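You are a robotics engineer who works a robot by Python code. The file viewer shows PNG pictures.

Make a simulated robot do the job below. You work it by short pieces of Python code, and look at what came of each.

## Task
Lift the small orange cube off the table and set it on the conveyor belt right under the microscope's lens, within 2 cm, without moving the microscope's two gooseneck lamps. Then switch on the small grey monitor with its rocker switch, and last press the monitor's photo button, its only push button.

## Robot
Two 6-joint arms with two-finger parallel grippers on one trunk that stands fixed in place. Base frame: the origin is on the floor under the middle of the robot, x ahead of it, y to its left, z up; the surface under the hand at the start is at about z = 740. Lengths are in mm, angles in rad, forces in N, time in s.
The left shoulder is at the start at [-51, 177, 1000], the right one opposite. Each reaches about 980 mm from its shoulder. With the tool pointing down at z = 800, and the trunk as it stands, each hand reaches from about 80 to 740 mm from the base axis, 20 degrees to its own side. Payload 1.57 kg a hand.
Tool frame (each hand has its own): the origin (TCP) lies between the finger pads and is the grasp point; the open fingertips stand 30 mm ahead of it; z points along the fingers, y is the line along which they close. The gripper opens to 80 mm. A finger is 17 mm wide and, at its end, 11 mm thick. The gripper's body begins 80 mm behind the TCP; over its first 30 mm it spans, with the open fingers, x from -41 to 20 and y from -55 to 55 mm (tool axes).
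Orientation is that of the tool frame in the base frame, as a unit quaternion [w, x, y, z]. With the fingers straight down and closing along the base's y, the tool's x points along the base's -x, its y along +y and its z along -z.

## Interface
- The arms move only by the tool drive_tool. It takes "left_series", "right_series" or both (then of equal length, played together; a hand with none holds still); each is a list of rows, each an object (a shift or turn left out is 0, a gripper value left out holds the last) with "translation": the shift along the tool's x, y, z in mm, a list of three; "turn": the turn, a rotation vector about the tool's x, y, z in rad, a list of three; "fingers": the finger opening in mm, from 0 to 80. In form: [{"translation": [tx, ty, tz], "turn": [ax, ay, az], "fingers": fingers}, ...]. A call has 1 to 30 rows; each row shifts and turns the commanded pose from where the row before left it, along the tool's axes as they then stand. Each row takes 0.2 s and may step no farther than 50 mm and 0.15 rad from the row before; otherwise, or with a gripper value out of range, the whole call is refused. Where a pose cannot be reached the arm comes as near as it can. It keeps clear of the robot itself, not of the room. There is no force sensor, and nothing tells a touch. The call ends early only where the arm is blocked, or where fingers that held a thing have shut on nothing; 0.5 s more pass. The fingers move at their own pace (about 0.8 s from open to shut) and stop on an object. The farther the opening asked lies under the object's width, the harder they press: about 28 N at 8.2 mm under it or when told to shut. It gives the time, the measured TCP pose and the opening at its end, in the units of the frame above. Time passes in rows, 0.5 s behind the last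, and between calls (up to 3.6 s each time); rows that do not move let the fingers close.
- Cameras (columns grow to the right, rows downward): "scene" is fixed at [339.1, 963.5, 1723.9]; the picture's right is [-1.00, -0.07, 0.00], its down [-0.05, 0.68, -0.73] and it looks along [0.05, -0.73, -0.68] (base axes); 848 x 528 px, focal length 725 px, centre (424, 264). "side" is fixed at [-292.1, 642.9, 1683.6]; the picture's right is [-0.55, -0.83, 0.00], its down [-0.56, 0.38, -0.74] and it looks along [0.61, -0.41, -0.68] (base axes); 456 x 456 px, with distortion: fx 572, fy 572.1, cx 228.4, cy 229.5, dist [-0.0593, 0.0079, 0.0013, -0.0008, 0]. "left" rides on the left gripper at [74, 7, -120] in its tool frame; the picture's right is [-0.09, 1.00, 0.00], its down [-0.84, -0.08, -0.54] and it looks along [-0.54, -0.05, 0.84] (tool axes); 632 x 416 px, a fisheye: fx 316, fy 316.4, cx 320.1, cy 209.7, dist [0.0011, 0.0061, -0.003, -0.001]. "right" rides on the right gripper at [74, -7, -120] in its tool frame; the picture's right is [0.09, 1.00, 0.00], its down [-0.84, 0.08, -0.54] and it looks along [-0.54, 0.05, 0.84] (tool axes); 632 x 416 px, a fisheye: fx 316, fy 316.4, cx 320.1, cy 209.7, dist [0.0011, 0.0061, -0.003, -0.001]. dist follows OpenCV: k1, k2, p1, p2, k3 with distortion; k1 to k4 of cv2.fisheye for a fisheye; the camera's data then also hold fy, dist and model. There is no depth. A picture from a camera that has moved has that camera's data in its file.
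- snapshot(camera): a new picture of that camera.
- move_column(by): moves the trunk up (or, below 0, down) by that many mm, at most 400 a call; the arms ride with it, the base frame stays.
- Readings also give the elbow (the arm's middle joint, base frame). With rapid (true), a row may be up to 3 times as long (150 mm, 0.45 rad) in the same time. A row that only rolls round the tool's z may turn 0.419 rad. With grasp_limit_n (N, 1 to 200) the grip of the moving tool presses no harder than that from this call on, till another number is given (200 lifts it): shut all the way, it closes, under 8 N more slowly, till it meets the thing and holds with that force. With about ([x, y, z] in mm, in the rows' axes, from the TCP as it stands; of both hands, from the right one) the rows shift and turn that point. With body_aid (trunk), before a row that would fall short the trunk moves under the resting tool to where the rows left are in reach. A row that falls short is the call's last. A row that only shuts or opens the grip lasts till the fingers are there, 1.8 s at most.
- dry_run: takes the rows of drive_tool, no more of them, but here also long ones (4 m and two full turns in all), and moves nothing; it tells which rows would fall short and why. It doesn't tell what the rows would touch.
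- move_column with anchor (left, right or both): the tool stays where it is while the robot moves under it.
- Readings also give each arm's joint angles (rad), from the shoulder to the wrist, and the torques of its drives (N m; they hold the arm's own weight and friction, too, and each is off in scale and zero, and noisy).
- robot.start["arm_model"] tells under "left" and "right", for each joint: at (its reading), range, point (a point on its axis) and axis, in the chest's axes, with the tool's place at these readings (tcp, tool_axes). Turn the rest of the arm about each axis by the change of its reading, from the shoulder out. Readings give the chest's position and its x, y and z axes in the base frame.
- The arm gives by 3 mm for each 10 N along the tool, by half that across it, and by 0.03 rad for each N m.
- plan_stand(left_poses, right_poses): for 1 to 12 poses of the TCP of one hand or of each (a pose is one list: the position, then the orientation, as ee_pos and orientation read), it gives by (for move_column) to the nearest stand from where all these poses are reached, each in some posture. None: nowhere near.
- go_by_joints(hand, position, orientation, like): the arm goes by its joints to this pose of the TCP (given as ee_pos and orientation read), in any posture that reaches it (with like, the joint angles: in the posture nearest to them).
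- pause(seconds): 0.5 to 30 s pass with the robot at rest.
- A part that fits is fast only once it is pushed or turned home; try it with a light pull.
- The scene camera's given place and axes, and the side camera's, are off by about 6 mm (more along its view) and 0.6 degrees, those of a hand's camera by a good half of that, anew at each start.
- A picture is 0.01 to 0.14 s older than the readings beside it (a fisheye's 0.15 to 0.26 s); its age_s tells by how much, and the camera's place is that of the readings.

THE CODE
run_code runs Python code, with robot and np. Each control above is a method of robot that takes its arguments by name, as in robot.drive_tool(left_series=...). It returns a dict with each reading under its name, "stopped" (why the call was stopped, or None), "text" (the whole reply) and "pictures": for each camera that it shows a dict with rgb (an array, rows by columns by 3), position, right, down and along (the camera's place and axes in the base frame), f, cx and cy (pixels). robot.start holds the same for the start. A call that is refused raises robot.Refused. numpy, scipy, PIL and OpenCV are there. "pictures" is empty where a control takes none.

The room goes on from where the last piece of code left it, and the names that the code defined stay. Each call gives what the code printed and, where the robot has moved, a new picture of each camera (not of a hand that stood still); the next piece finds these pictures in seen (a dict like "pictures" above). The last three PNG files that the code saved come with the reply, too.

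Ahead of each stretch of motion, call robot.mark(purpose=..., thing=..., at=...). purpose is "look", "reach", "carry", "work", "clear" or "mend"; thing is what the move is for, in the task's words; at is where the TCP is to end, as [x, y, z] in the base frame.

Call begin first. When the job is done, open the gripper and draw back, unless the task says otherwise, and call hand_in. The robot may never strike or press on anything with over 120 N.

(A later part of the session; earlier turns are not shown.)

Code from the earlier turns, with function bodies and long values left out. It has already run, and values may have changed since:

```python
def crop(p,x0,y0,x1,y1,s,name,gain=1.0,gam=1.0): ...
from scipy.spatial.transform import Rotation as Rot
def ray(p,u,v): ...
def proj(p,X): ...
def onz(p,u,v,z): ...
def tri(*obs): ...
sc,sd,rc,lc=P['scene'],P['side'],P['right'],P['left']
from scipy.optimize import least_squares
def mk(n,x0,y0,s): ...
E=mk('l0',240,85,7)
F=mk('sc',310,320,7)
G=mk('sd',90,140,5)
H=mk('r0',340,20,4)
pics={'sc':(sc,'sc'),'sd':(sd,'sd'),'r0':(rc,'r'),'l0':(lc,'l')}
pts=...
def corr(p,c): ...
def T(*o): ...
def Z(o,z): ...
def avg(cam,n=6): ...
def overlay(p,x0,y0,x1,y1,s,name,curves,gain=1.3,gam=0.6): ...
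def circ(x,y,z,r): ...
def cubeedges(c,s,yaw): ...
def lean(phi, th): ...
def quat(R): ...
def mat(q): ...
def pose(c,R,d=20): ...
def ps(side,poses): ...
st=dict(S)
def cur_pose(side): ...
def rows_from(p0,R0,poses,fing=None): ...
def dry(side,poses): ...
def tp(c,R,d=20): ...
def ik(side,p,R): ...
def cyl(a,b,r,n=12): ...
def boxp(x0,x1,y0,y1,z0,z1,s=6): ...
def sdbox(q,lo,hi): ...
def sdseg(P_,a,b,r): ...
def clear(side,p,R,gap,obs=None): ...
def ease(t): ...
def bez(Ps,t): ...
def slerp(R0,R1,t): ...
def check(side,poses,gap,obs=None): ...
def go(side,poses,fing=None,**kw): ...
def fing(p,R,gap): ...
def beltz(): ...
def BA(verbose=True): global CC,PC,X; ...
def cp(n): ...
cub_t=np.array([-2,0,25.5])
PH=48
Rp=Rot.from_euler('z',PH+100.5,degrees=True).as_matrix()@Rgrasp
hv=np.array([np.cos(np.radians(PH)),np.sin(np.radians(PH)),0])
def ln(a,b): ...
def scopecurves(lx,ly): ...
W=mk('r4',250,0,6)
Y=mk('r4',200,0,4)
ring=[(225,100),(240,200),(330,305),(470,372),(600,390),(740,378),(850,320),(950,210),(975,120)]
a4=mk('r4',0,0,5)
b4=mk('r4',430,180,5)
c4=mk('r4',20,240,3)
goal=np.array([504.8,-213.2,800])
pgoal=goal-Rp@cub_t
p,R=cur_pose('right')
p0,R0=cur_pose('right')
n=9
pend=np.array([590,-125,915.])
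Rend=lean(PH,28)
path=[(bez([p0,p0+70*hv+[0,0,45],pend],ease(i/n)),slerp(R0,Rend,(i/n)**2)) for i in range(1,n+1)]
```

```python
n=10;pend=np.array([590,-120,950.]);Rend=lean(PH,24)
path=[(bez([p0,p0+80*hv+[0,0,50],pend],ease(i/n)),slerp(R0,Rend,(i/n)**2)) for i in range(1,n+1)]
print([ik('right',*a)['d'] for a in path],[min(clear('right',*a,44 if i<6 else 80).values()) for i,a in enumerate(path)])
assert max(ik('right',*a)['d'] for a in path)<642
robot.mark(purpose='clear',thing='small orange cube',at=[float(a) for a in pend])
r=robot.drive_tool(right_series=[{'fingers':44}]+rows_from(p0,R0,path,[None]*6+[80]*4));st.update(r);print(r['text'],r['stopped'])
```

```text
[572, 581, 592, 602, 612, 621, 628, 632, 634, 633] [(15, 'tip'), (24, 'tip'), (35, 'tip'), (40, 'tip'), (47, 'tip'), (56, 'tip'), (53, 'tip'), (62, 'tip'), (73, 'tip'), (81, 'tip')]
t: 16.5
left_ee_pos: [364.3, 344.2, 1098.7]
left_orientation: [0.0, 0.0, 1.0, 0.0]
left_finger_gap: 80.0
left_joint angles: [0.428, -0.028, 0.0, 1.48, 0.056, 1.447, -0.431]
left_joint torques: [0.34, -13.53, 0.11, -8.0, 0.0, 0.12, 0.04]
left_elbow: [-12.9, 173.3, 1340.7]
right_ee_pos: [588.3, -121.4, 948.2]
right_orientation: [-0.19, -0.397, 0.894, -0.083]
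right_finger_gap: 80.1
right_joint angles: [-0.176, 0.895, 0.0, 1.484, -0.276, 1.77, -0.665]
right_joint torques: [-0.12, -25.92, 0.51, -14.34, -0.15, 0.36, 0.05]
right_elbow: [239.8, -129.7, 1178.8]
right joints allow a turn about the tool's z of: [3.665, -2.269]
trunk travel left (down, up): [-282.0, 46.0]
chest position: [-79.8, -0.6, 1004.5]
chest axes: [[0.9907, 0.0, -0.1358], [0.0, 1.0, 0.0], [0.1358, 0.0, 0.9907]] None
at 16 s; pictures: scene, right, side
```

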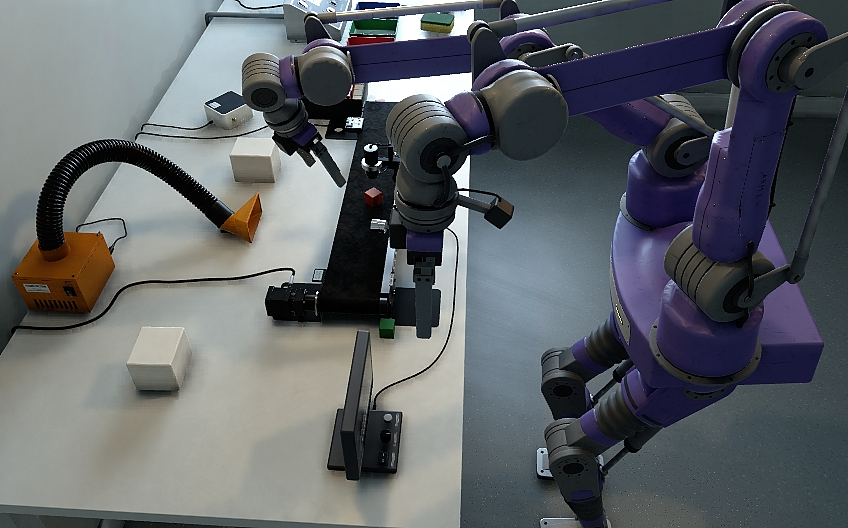

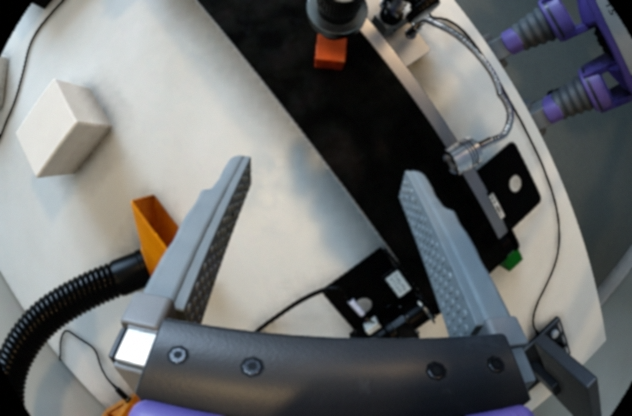

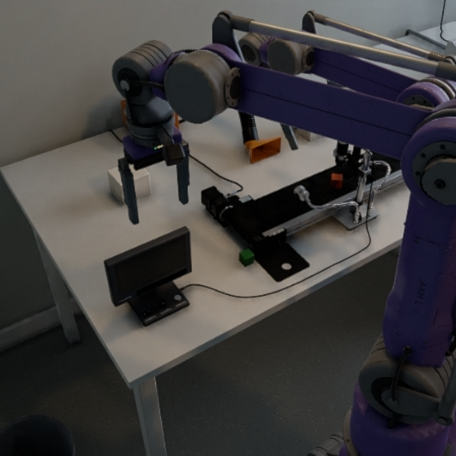

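```python
pics['r6']=(seen['right'],'r')
cur=cubeedges(np.array([504.5,-213.5,803]),25,48)
overlay(corr(seen['scene'],CC['sc']),345,135,405,240,9,'a.png',cur+scopecurves(504,-213))
print('cube now',T(('sc',373.3,192.7),('sd',336.6,177.5)))
im=np.hstack([sd['rgb'][130:230,285:400],seen['side']['rgb'][130:230,285:400]])
crop({'rgb':im},0,0,230,100,6,'b.png',1.4,0.7)
print('screen bottom L',T(F(345,1115),E(975,398),G(128,828)),'R',T(E(130,473),G(508,657),H(785,478)))
print('knob',T(F(528,797),E(536,272),G(363,812)))
crop(sc,370,405,410,480,14,'c.png',1.5,0.6)
```

```text
cube now (array([ 504. , -212.8,  814.7]), [0.1, 0.1])
screen bottom L (array([456.7, 420.2, 782. ]), [0.8, 0.4, 0.7]) R (array([452.5, 243.2, 788.7]), [1.4, 2.4, 1.6])
knob (array([427.4, 329.5, 763.2]), [0.5, 0.7, 0.7])
at 16 s; pictures: a.png, b.png, c.png
```

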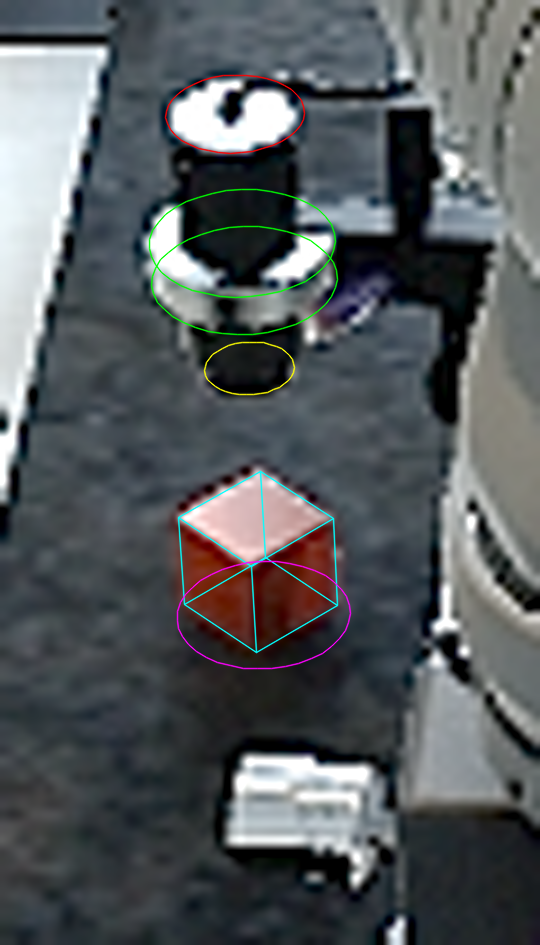

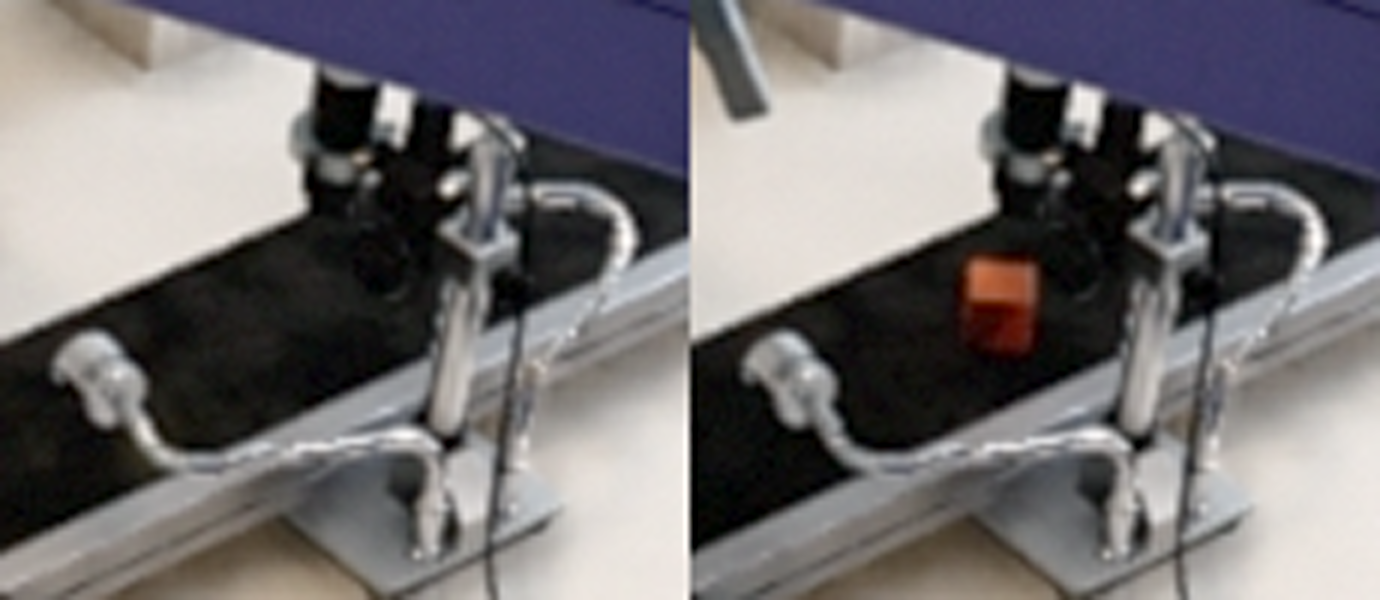

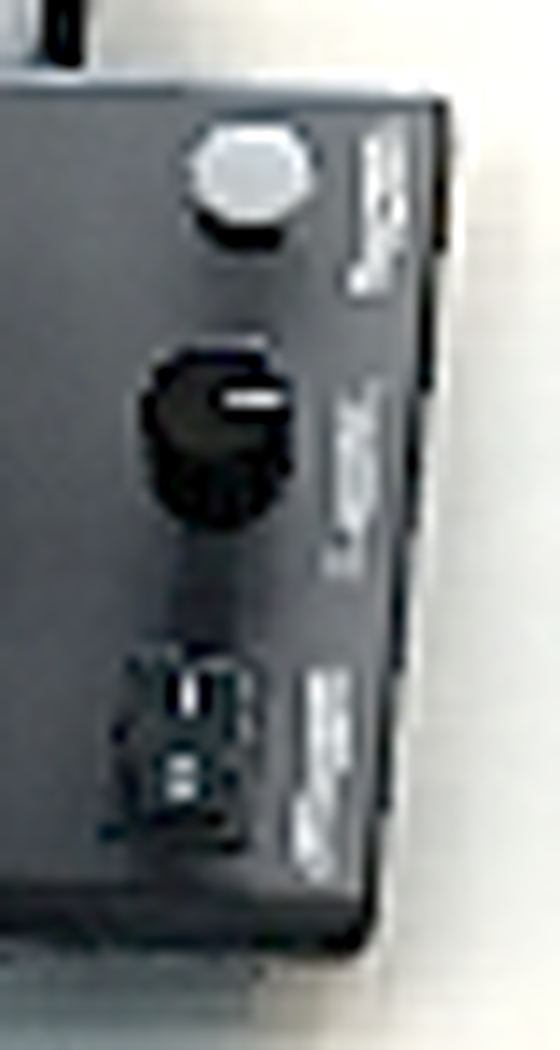

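```python
MO={'screen':boxp(453,475,239,421,780,902),'knob':cyl([427.4,329.5,750],[427.4,329.5,764],9),'base':boxp(406,510,277,383,748,750,4)}
Rdown=np.diag([-1.,1,-1])
Rm=Rot.from_euler('x',14,degrees=True).as_matrix()@Rot.from_euler('y',-22,degrees=True).as_matrix()@Rdown
print(Rm)
tipc=np.array([8,-9.5,30.])
rock=np.array([427.8,360.5,755.4])
hov=rock+[-6,-2,28]-Rm@tipc
p0,R0=cur_pose('left');n=11
path=[(bez([p0,hov+[-25,-5,90],hov],ease(i/n)),slerp(R0,Rm,ease(min(1,i/(n-2))))) for i in range(1,n+1)]
check('left',path,0,MO)
print(clear('left',rock-Rm@tipc-[0,0,3],Rm,0,MO),clear('left',np.array([427.5,293,752])-Rm@tipc,Rm,0,MO))
print(dry('left',[(hov,Rm),(rock-Rm@tipc-[0,0,8],Rm),(np.array([427.5,293,748])-Rm@tipc,Rm)]))
```

```text
[[-0.927  0.     0.375]
 [ 0.091  0.97   0.224]
 [-0.363  0.242 -0.9  ]]
rows 11 max step 34.8 0.063
0 [ 368.  345. 1077.] 463 [-0.05  1.41  0.43] [((164, 'tip'), 'screen'), ((286, 'tip'), 'knob'), ((298, 'tip'), 'base')]
1 [ 372.  347. 1049.] 440 [-0.04  1.37  0.42] [((137, 'tip'), 'screen'), ((257, 'tip'), 'knob'), ((270, 'tip'), 'base')]
2 [ 377.  349. 1016.] 414 [-0.03  1.31  0.42] [((106, 'tip'), 'screen'), ((225, 'tip'), 'knob'), ((237, 'tip'), 'base')]
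3 [383. 351. 982.] 388 [-0.02  1.25  0.41] [((76, 'tip'), 'screen'), ((190, 'tip'), 'knob'), ((202, 'tip'), 'base')]
4 [389. 353. 948.] 363 [-0.01  1.19  0.4 ] [((52, 'tip'), 'screen'), ((155, 'tip'), 'knob'), ((166, 'tip'), 'base')]
5 [395. 355. 916.] 341 [0.01 1.13 0.39] [((42, 'tip'), 'screen'), ((123, 'tip'), 'knob'), ((134, 'tip'), 'base')]
6 [401. 356. 887.] 325 [0.03 1.08 0.38] [((35, 'tip'), 'screen'), ((93, 'tip'), 'knob'), ((104, 'tip'), 'base')]
7 [406. 358. 862.] 313 [0.04 1.03 0.37] [((28, 'tip'), 'screen'), ((69, 'tip'), 'knob'), ((79, 'tip'), 'base')]
8 [411. 359. 842.] 307 [0.05 1.   0.36] [((23, 'tip'), 'screen'), ((49, 'tip'), 'knob'), ((59, 'tip'), 'base')]
9 [415. 360. 826.] 309 [0.05 1.   0.36] [((19, 'tip'), 'screen'), ((35, 'tip'), 'knob'), ((43, 'tip'), 'base')]
10 [418. 360. 816.] 310 [0.06 1.   0.36] [((16, 'tip'), 'screen'), ((27, 'tip'), 'knob'), ((33, 'tip'), 'base')]
every row is in reach
{'screen': (16, 'tip'), 'knob': (17, 'tip'), 'base': (2, 'tip')} {'screen': (16, 'tip'), 'knob': (8, 'tip'), 'base': (2, 'tip')}
every row is in reach
at 16 s; pictures: scene, side
```

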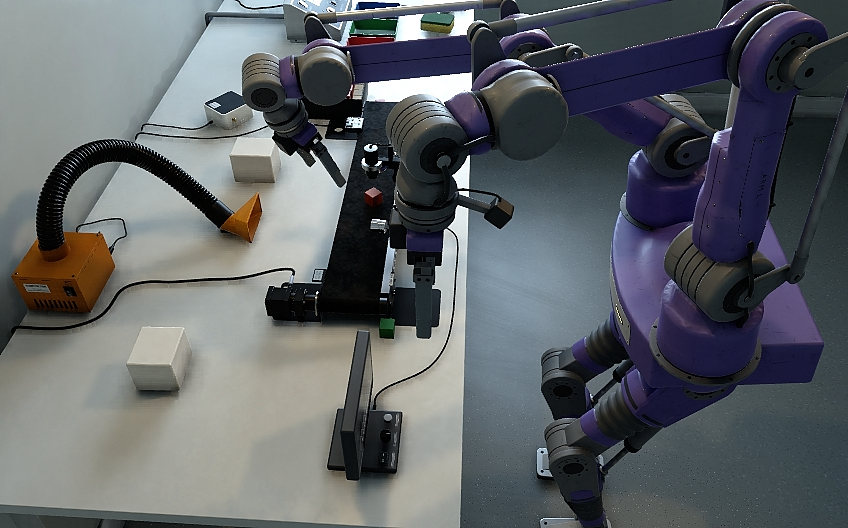

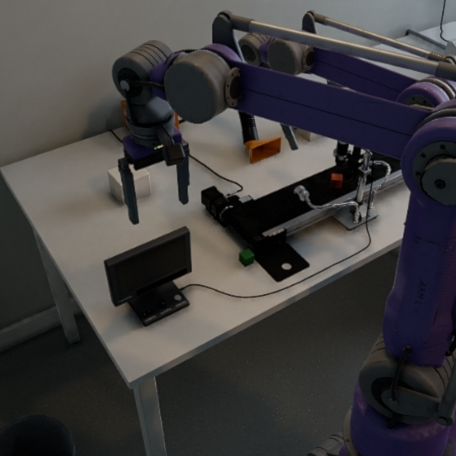

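```python
robot.mark(purpose='reach',thing="monitor's rocker switch",at=[float(a) for a in rock-Rm@tipc])
r=go('left',path,[0]*n)
cmdL=(hov.copy(),Rm.copy())
```

```text
t: 19.1
left_ee_pos: [417.1, 359.9, 814.8]
left_orientation: [0.189, 0.025, 0.974, 0.119]
left_finger_gap: 0.3
left_joint angles: [0.34, 0.349, 0.0, 2.515, -0.054, 1.002, -0.358]
left_joint torques: [0.37, -15.79, 0.01, -4.63, -0.03, -0.31, 0.07]
left_elbow: [101.3, 214.7, 1304.9]
right_ee_pos: [588.2, -121.4, 948.0]
right_orientation: [-0.19, -0.397, 0.894, -0.083]
right_finger_gap: 80.1
right_joint angles: [-0.176, 0.895, 0.0, 1.484, -0.278, 1.77, -0.665]
right_joint torques: [-0.29, -25.5, 0.43, -14.52, -0.13, 0.43, 0.05]
right_elbow: [239.8, -129.7, 1178.8]
left joints allow a turn about the tool's z of: [2.618, -3.316]
trunk travel left (down, up): [-282.0, 46.0]
chest position: [-79.9, -0.6, 1004.5]
chest axes: [[0.9908, 0.0, -0.1357], [0.0, 1.0, 0.0], [0.1357, 0.0, 0.9908]]
stopped None err [-0.9 -0.4 -0.8] [0.002 0.    0.003]
at 19 s; pictures: scene, left, side
```

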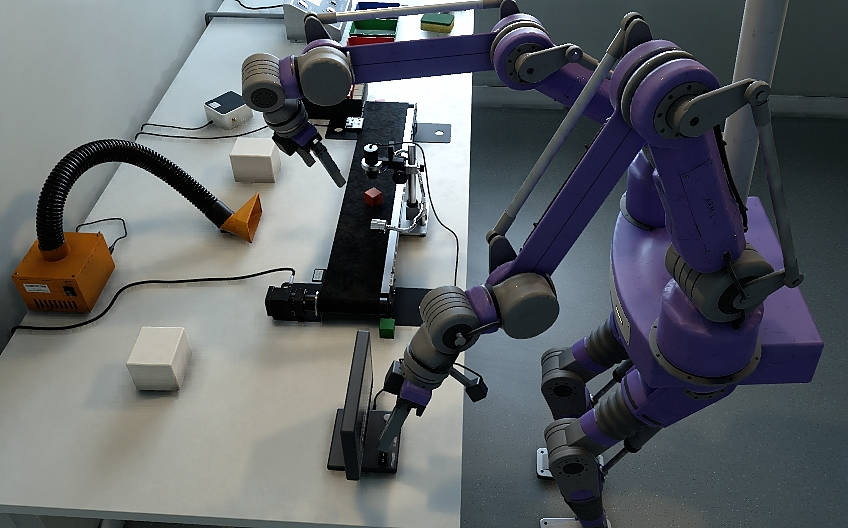

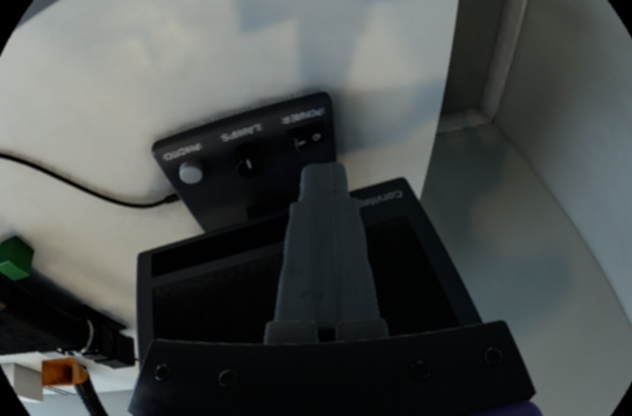

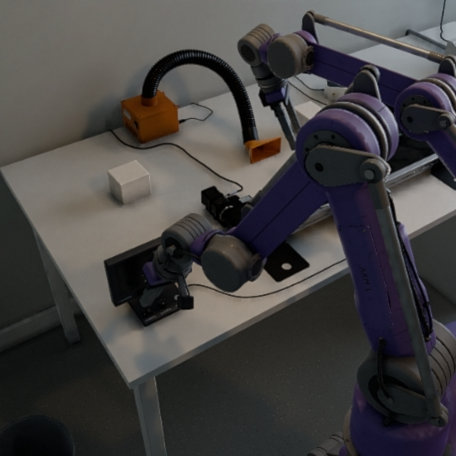

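```python
l1=avg('left',6);pics['l1']=(l1,'l');sc2=seen['scene']
p,R=cur_pose('left')
mark=[([X['rockI']],(255,0,0)),([X['rockO']],(255,0,0)),([X['button']],(255,0,0))]
overlay(cp('l1'),140,80,360,220,6,'a.png',mark+fing(p,R,0.3),2.2,0.6)
crop(l1,280,110,350,180,14,'b.png',3.5,0.55)
overlay(corr(sc2,CC['sc']),360,410,420,480,14,'c.png',fing(p,R,0.3),1.6,0.6)
```

```text
at 19 s; pictures: a.png, b.png, c.png
```

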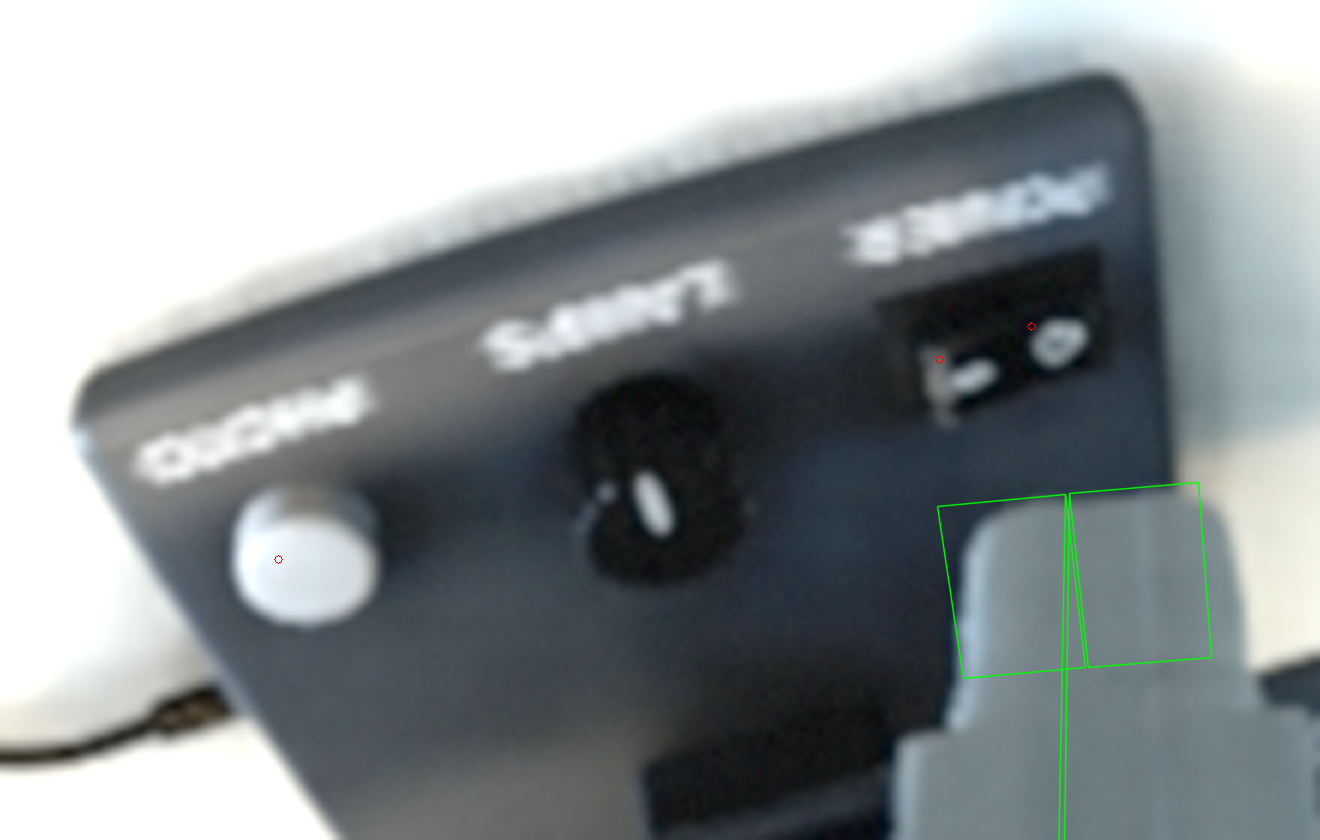

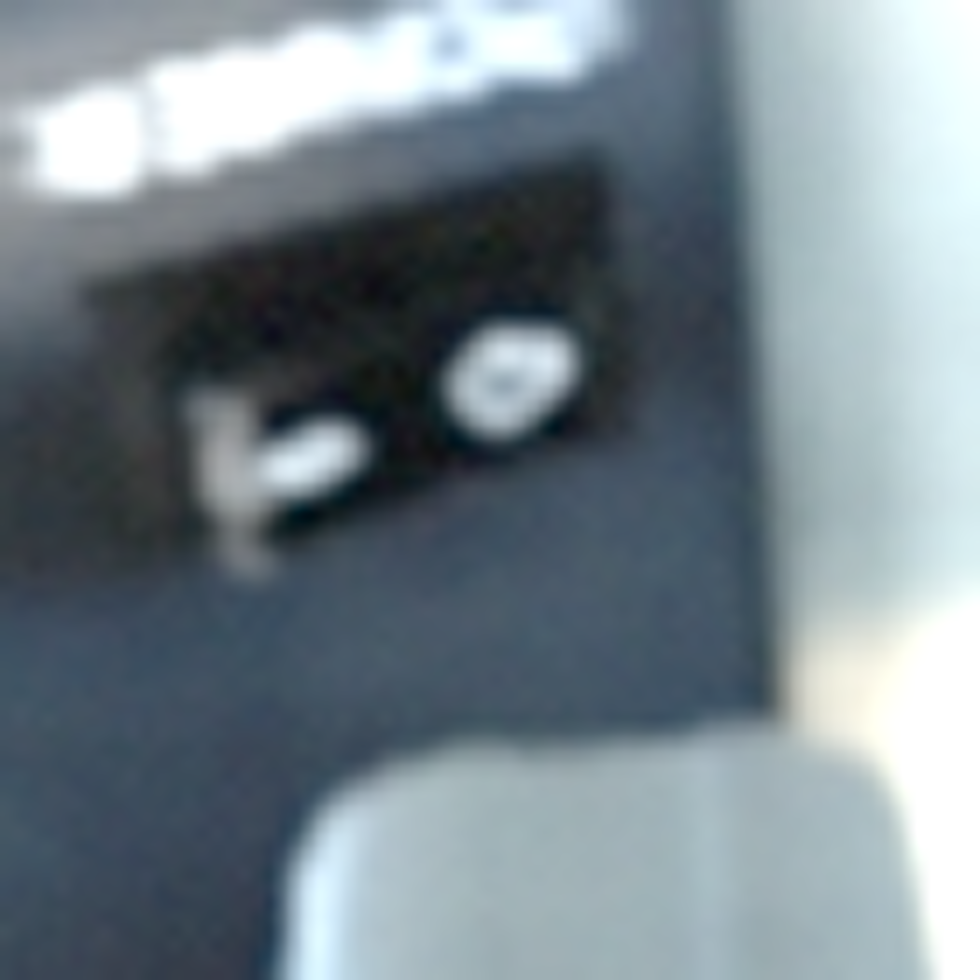

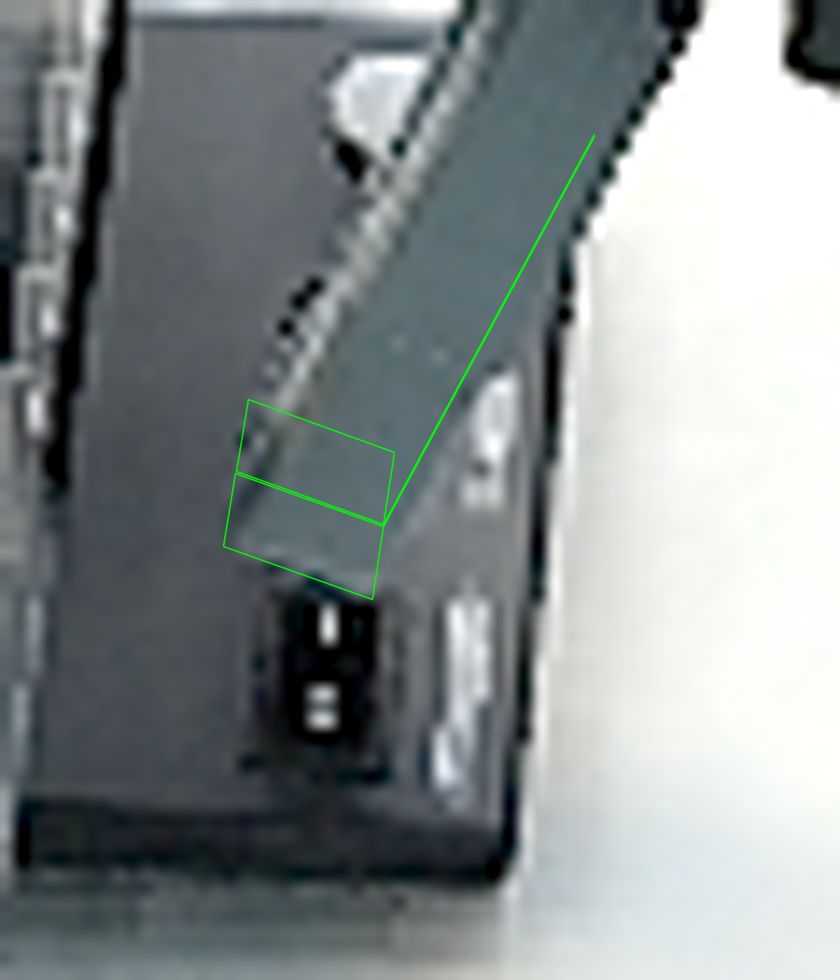

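```python
tipc=np.array([8,-9,30.])
p0,R0=cur_pose('left')
tg=[[425.5,359.5,772],[427.6,360.2,762],[427.8,360.3,757],[427.8,360.3,753.5],[427.8,360.3,751]]
path=[(np.array(a)-Rm@tipc,Rm) for a in tg]
robot.mark(purpose='work',thing="monitor's rocker switch",at=[float(a) for a in path[-1][0]])
r=go('left',path)
p,R=cur_pose('left');print('tip',p+R@tipc)
```

```text
t: 20.4
left_ee_pos: [424.8, 361.2, 787.5]
left_orientation: [0.19, 0.02, 0.974, 0.122]
left_finger_gap: 0.3
left_joint angles: [0.332, 0.452, 0.0, 2.594, -0.065, 1.002, -0.339]
left_joint torques: [0.12, -14.33, 0.24, -3.16, -0.14, 1.07, 0.12]
left_elbow: [131.8, 223.6, 1286.4]
right_ee_pos: [587.8, -123.0, 947.9]
right_orientation: [-0.19, -0.397, 0.894, -0.083]
right_finger_gap: 80.1
right_joint angles: [-0.176, 0.895, 0.0, 1.485, -0.278, 1.77, -0.665]
right_joint torques: [-0.18, -26.09, 0.36, -14.09, -0.1, 0.43, 0.04]
right_elbow: [239.8, -129.7, 1178.8]
left joints allow a turn about the tool's z of: [2.618, -3.316]
trunk travel left (down, up): [-282.0, 46.0]
chest position: [-81.7, 0.9, 1004.6]
chest axes: [[0.9909, 0.0001, -0.1347], [0.0, 1.0, 0.0007], [0.1347, -0.0007, 0.9909]]
stopped None err [ 0.8 -0.4  4.4] [-0.006 -0.    -0.006]
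tip [428.7   360.059 755.43 ]
at 20 s; pictures: scene, left, side
```

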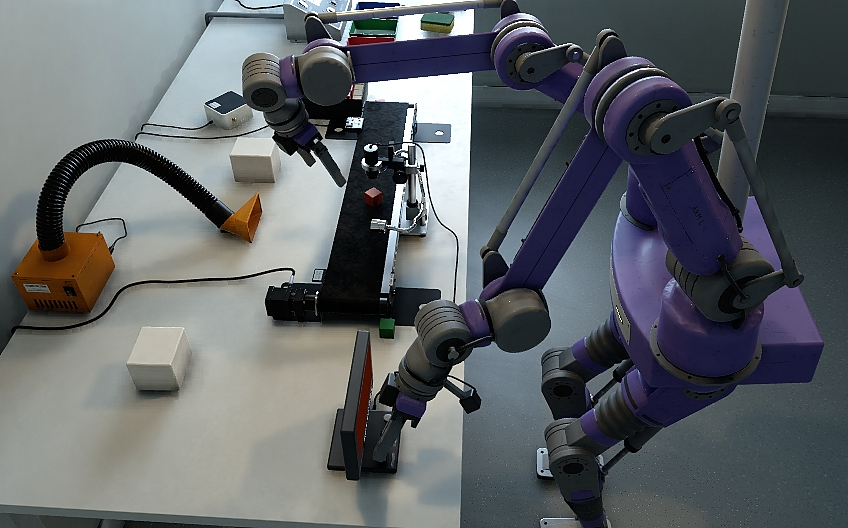

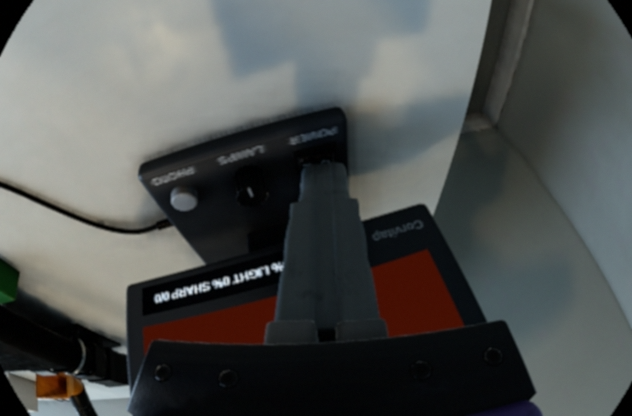

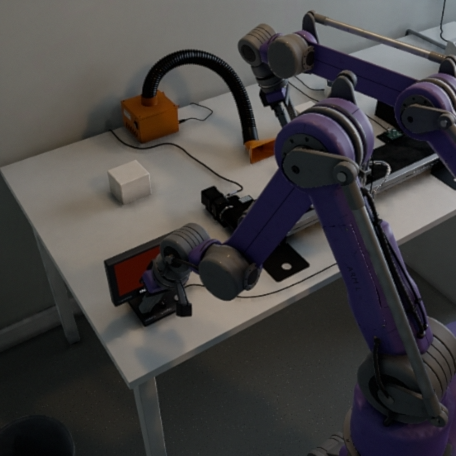

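```python
l2=seen['left']
p0,R0=cur_pose('left')
tg=[[427,360,768],[424,356,783],[422,338,790],[422,312,789],[424.5,296,781],[427,292.5,772]]
path=[(np.array(a)-Rm@tipc,Rm) for a in tg]
print([clear('left',a[0]-[0,0,4.5],Rm,0,MO)['knob'] for a in path])
btn=np.array([427.5,292.3,756])
robot.mark(purpose='reach',thing="monitor's photo button",at=[float(a) for a in btn-Rm@tipc])
r=go('left',path)
p,R=cur_pose('left');print('tip',p+R@tipc)
l3=avg('left',3)
im={'rgb':l3['rgb'][::-1,::-1]}
crop(im,130,60,520,330,3,'a.png',2,0.7)
```

```text
[(19, 'tip'), (21, 'tip'), (21, 'tip'), (22, 'tip'), (18, 'tip'), (12, 'tip')]
t: 21.9
left_ee_pos: [424.1, 294.0, 801.3]
left_orientation: [0.19, 0.023, 0.974, 0.121]
left_finger_gap: 0.3
left_joint angles: [0.173, 0.372, 0.0, 2.58, -0.161, 1.016, -0.161]
left_joint torques: [0.25, -16.42, -0.03, -4.29, -0.07, -0.28, -0.04]
left_elbow: [115.7, 197.2, 1302.1]
right_ee_pos: [587.8, -121.3, 945.5]
right_orientation: [-0.19, -0.397, 0.894, -0.083]
right_finger_gap: 80.1
right_joint angles: [-0.176, 0.895, 0.0, 1.484, -0.278, 1.77, -0.665]
right_joint torques: [-0.03, -25.95, 0.22, -14.5, -0.07, 0.42, 0.05]
right_elbow: [239.8, -129.7, 1178.8]
left joints allow a turn about the tool's z of: [2.793, -3.142]
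trunk travel left (down, up): [-282.0, 46.0]
chest position: [-80.0, -0.8, 1004.4]
chest axes: [[0.9907, 0.0, -0.1358], [0.0, 1.0, 0.0], [0.1358, 0.0, 0.9907]]
stopped None err [ 0.9  0.2 -2.8] [-0.003 -0.001 -0.   ]
tip [427.968 292.809 769.228]
at 22 s; pictures: scene, left, side, a.png
```

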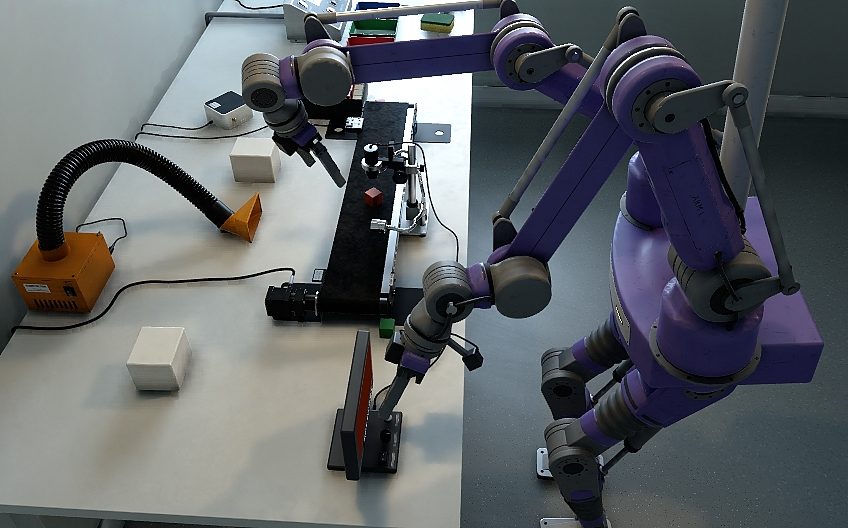

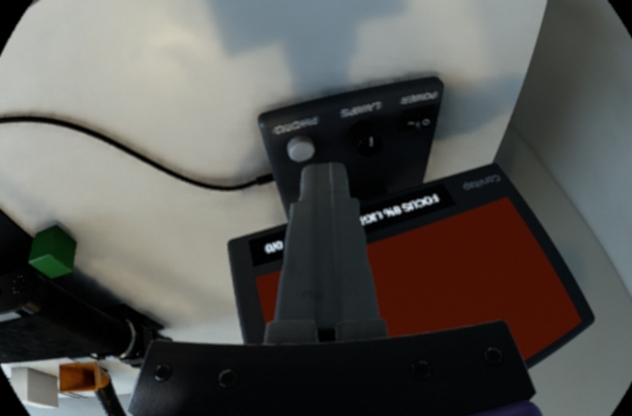

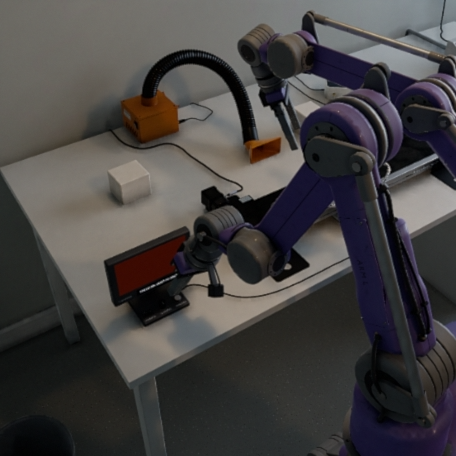

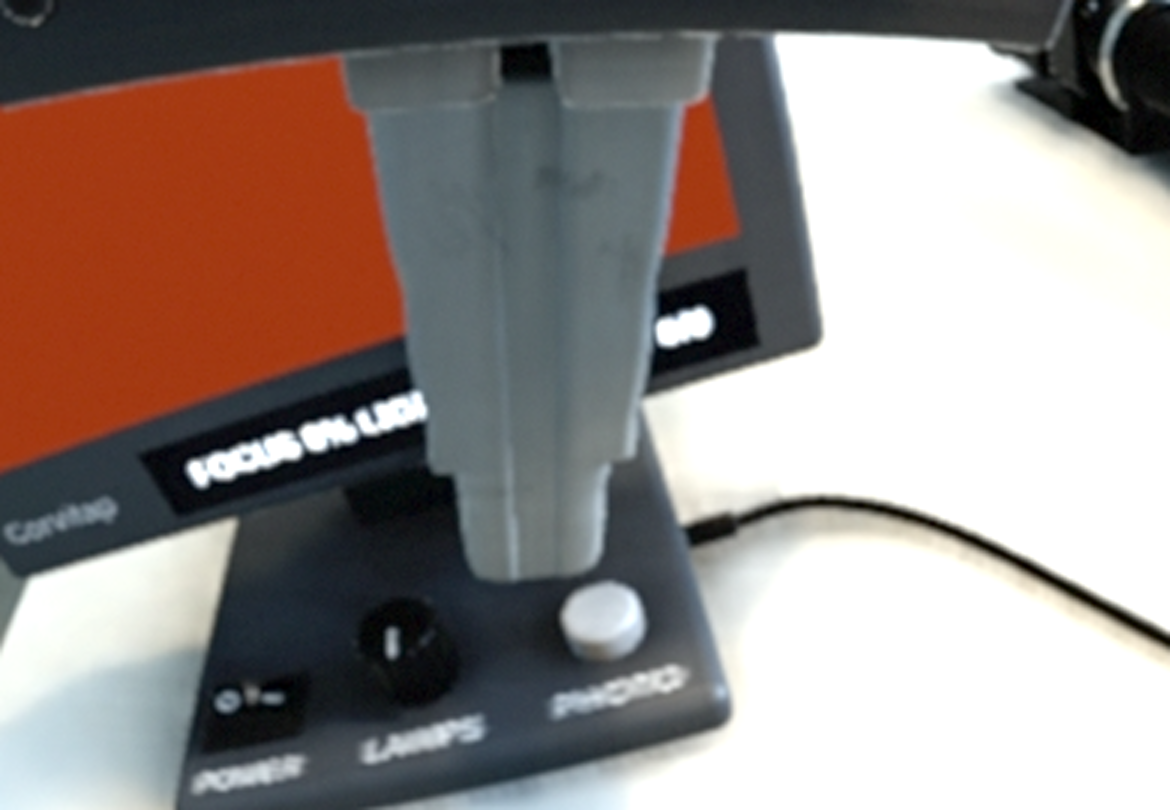

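```python
tg=[[427.5,292.4,761],[427.5,292.4,756],[427.5,292.4,753],[427.5,292.4,751]]
path=[(np.array(a)-Rm@tipc,Rm) for a in tg]
robot.mark(purpose='work',thing="monitor's photo button",at=[float(a) for a in path[-1][0]])
r=go('left',path)
p,R=cur_pose('left');print('tip',p+R@tipc)
l4=avg('left',2)
crop({'rgb':l4['rgb'][::-1,::-1]},130,60,520,330,3,'a.png',1.3,0.7)
```

```text
t: 22.9
left_ee_pos: [422.1, 293.8, 786.3]
left_orientation: [0.19, 0.024, 0.975, 0.117]
left_finger_gap: 0.3
left_joint angles: [0.178, 0.422, 0.0, 2.63, -0.148, 1.019, -0.169]
left_joint torques: [0.44, -13.45, 0.0, -3.01, -0.14, 0.59, 0.08]
left_elbow: [129.9, 201.2, 1290.5]
right_ee_pos: [587.5, -122.1, 947.0]
right_orientation: [-0.19, -0.397, 0.894, -0.083]
right_finger_gap: 80.1
right_joint angles: [-0.176, 0.895, 0.0, 1.485, -0.278, 1.77, -0.665]
right_joint torques: [-0.15, -25.96, 0.4, -14.12, -0.12, 0.41, 0.04]
right_elbow: [239.8, -129.7, 1178.8]
left joints allow a turn about the tool's z of: [2.793, -3.142]
trunk travel left (down, up): [-282.0, 46.0]
chest position: [-82.1, -0.7, 1003.3]
chest axes: [[0.9908, 0.0001, -0.135], [0.0, 1.0, 0.0005], [0.135, -0.0005, 0.9908]]
stopped None err [-1.6  0.1  3.2] [ 0.006 -0.001  0.   ]
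tip [425.938 292.35  754.235]
at 23 s; pictures: scene, left, side, a.png
```

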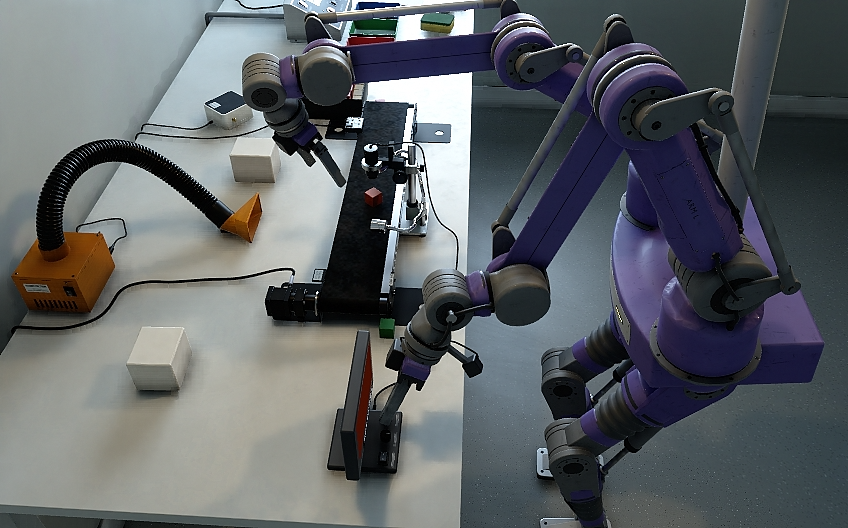

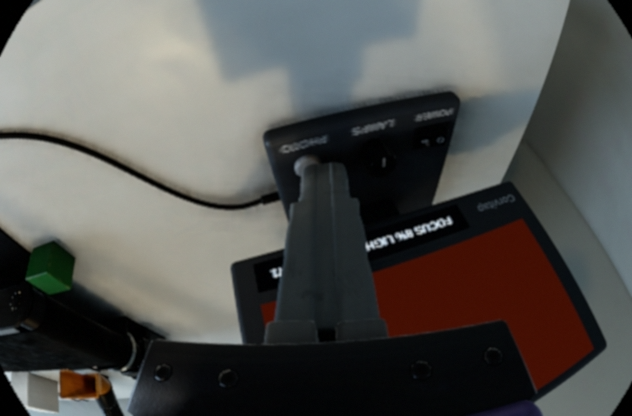

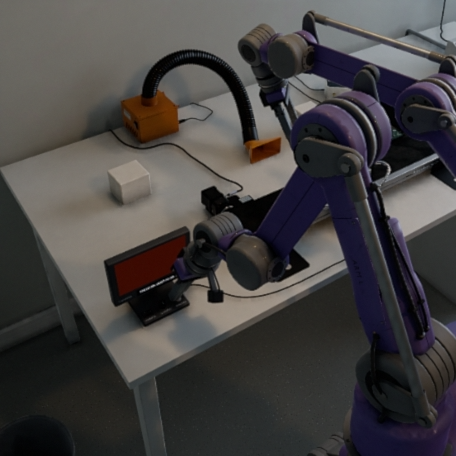

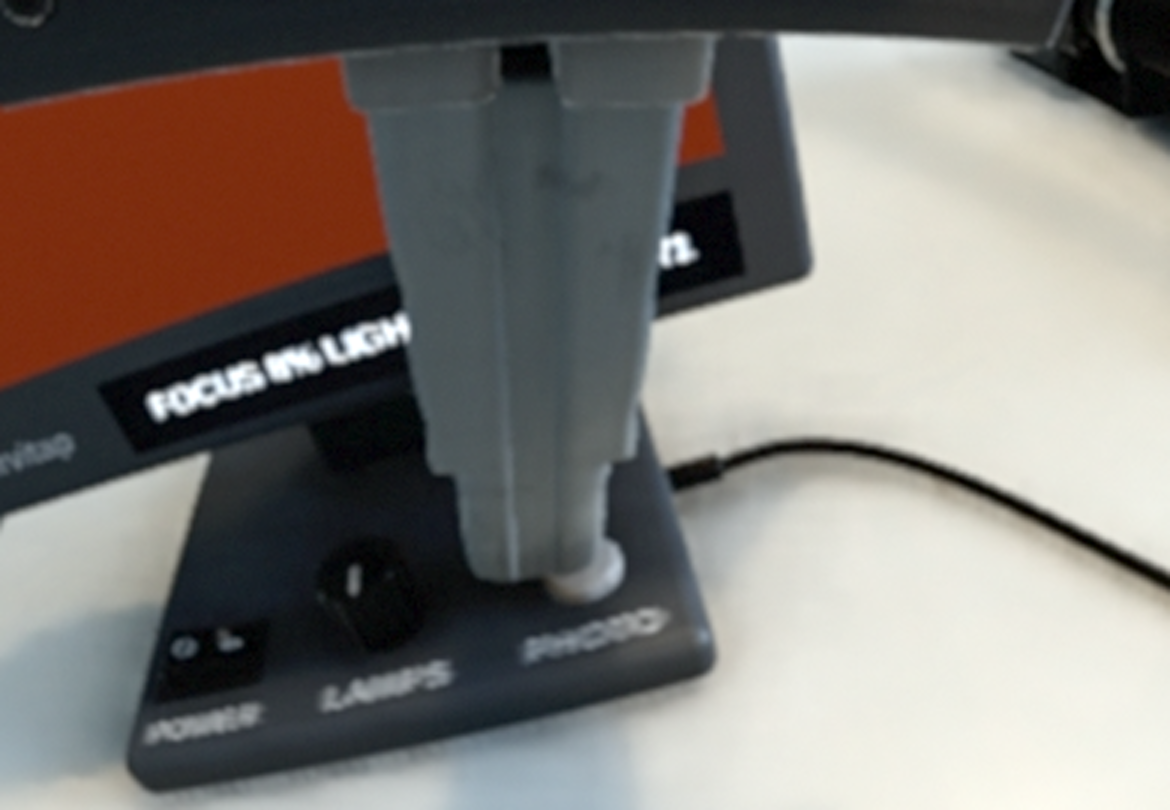

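```python
p0,R0=cur_pose('left');n=7
pend=p0+[-70,0,150]
path=[(bez([p0,p0+[-10,0,65],pend],ease(i/n)),Rm) for i in range(1,n+1)]
fg=[None]*3+[80]*4
print([min(clear('left',*a,0 if i<3 else 80,MO).values()) for i,a in enumerate(path)])
t=dry('left',path);print(t);assert 'every row' in t
robot.mark(purpose='clear',thing="monitor's photo button",at=[float(a) for a in pend])
r=go('left',path,fg)
l5=avg('left',4);s5=avg('side',3);c5=avg('scene',3)
crop({'rgb':l5['rgb'][::-1,::-1]},170,170,400,320,5,'a.png',1.2,0.8)
crop({'rgb':np.hstack([sc['rgb'][130:490,320:410],c5['rgb'][130:490,320:410]])},0,0,180,360,3,'b.png',1.3,0.7)
overlay(corr(c5,CC['sc']),345,130,440,245,9,'c.png',cubeedges(np.array([504,-213,802.5]),25,48)+scopecurves(504,-213))
```

```text
[(12, 'tip'), (20, 'tip'), (28, 'tip'), (41, 'tip'), (56, 'tip'), (70, 'tip'), (82, 'tip')]
every row is in reach
t: 24.8
left_ee_pos: [353.2, 295.2, 932.9]
left_orientation: [0.19, 0.024, 0.974, 0.119]
left_finger_gap: 79.5
left_joint angles: [0.229, -0.18, 0.0, 2.119, -0.124, 1.011, -0.227]
left_joint torques: [-0.35, -9.71, -0.06, -6.72, -0.22, -0.47, 0.11]
left_elbow: [-64.7, 160.9, 1341.3]
right_ee_pos: [587.9, -121.7, 946.8]
right_orientation: [-0.19, -0.397, 0.894, -0.083]
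right_finger_gap: 80.1
right_joint angles: [-0.176, 0.895, 0.0, 1.484, -0.276, 1.77, -0.665]
right_joint torques: [-0.24, -26.38, 0.35, -14.52, -0.13, 0.3, 0.04]
right_elbow: [239.8, -129.7, 1178.8]
left joints allow a turn about the tool's z of: [2.793, -3.142]
trunk travel left (down, up): [-282.0, 46.0]
chest position: [-81.7, -0.2, 1003.2]
chest axes: [[0.9908, 0.0, -0.1356], [0.0, 1.0, 0.0], [0.1356, 0.0, 0.9908]]
stopped None err [ 1.1  1.4 -3.4] [ 0.001 -0.002  0.001]
at 25 s; pictures: scene, left, side, a.png, b.png, c.png
```

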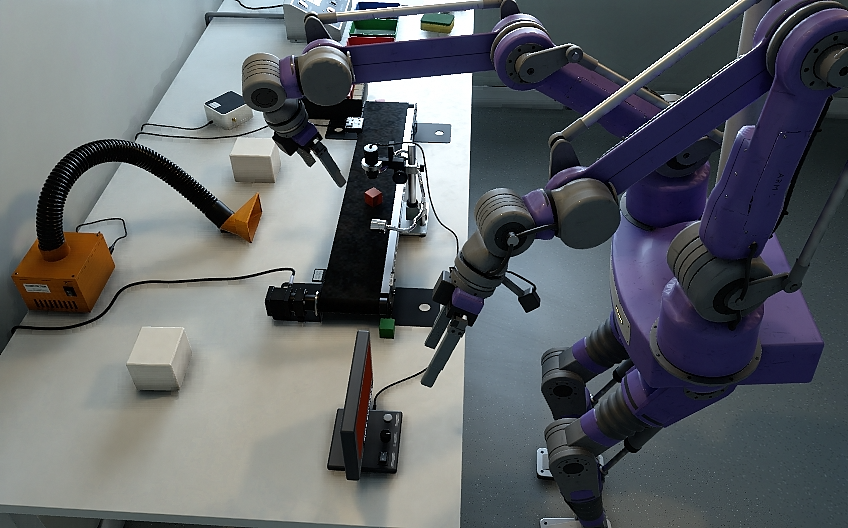

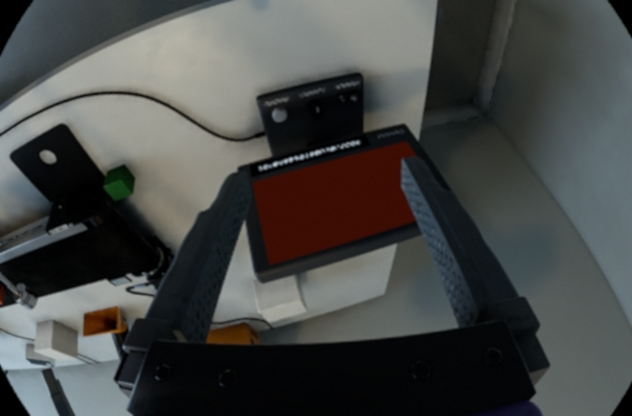

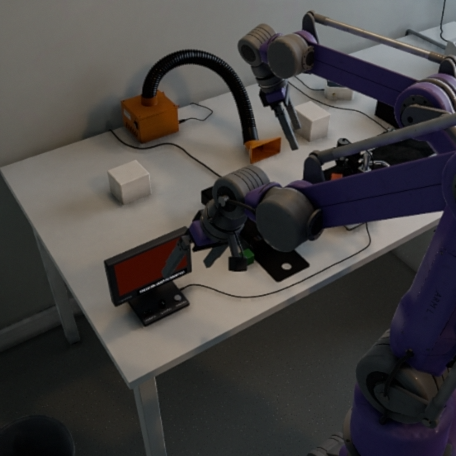

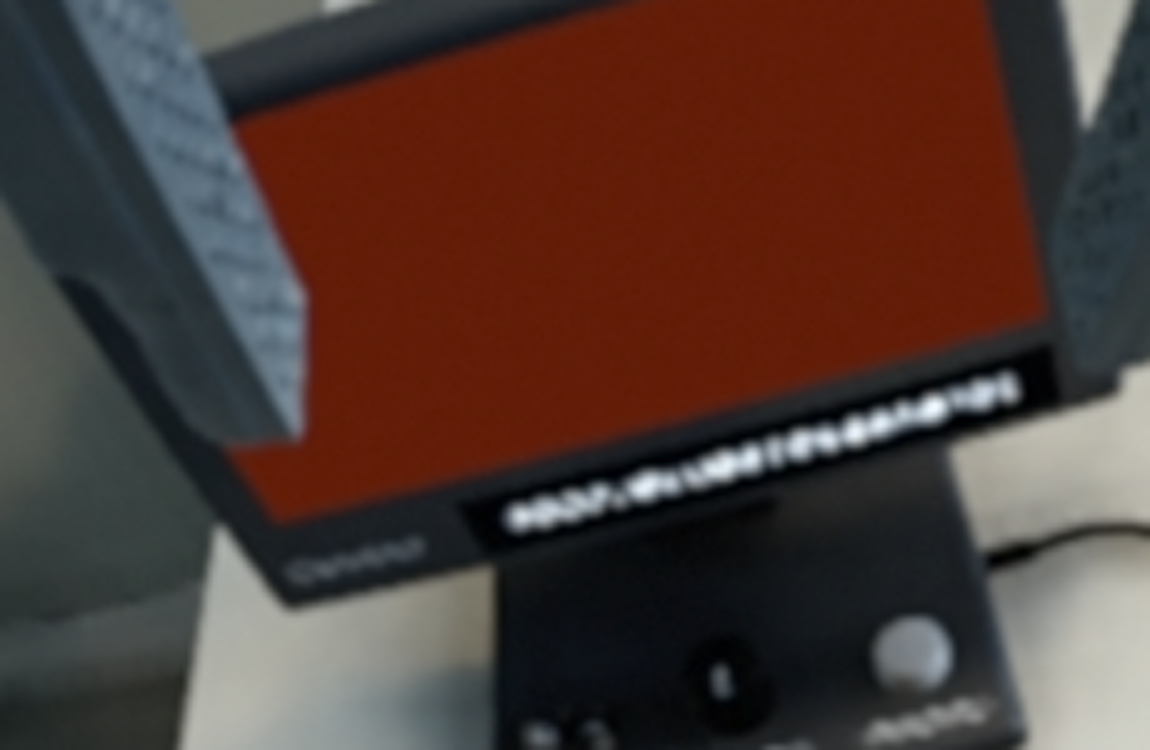

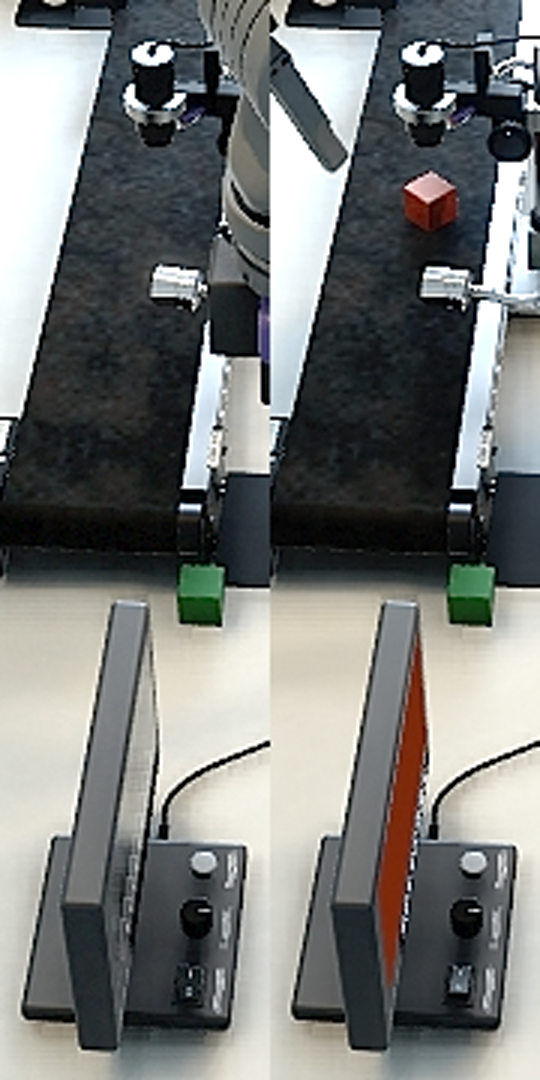

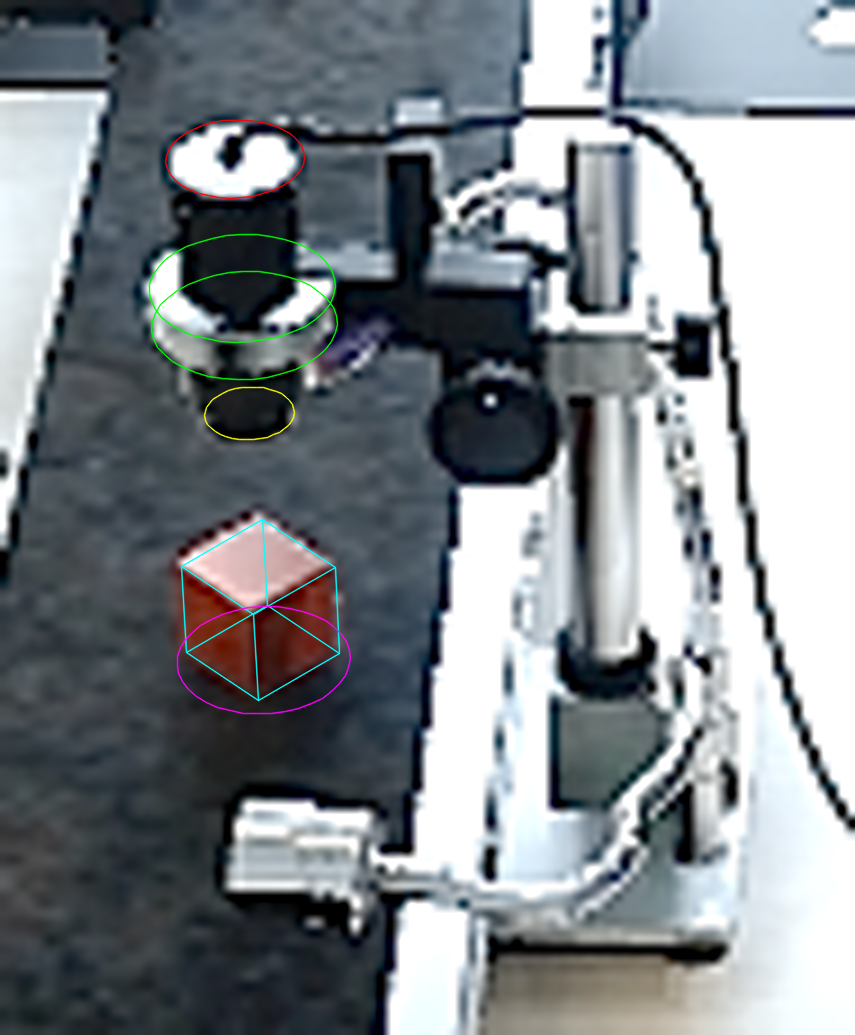

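Request:
hand_in()

```text
Handed in.
```

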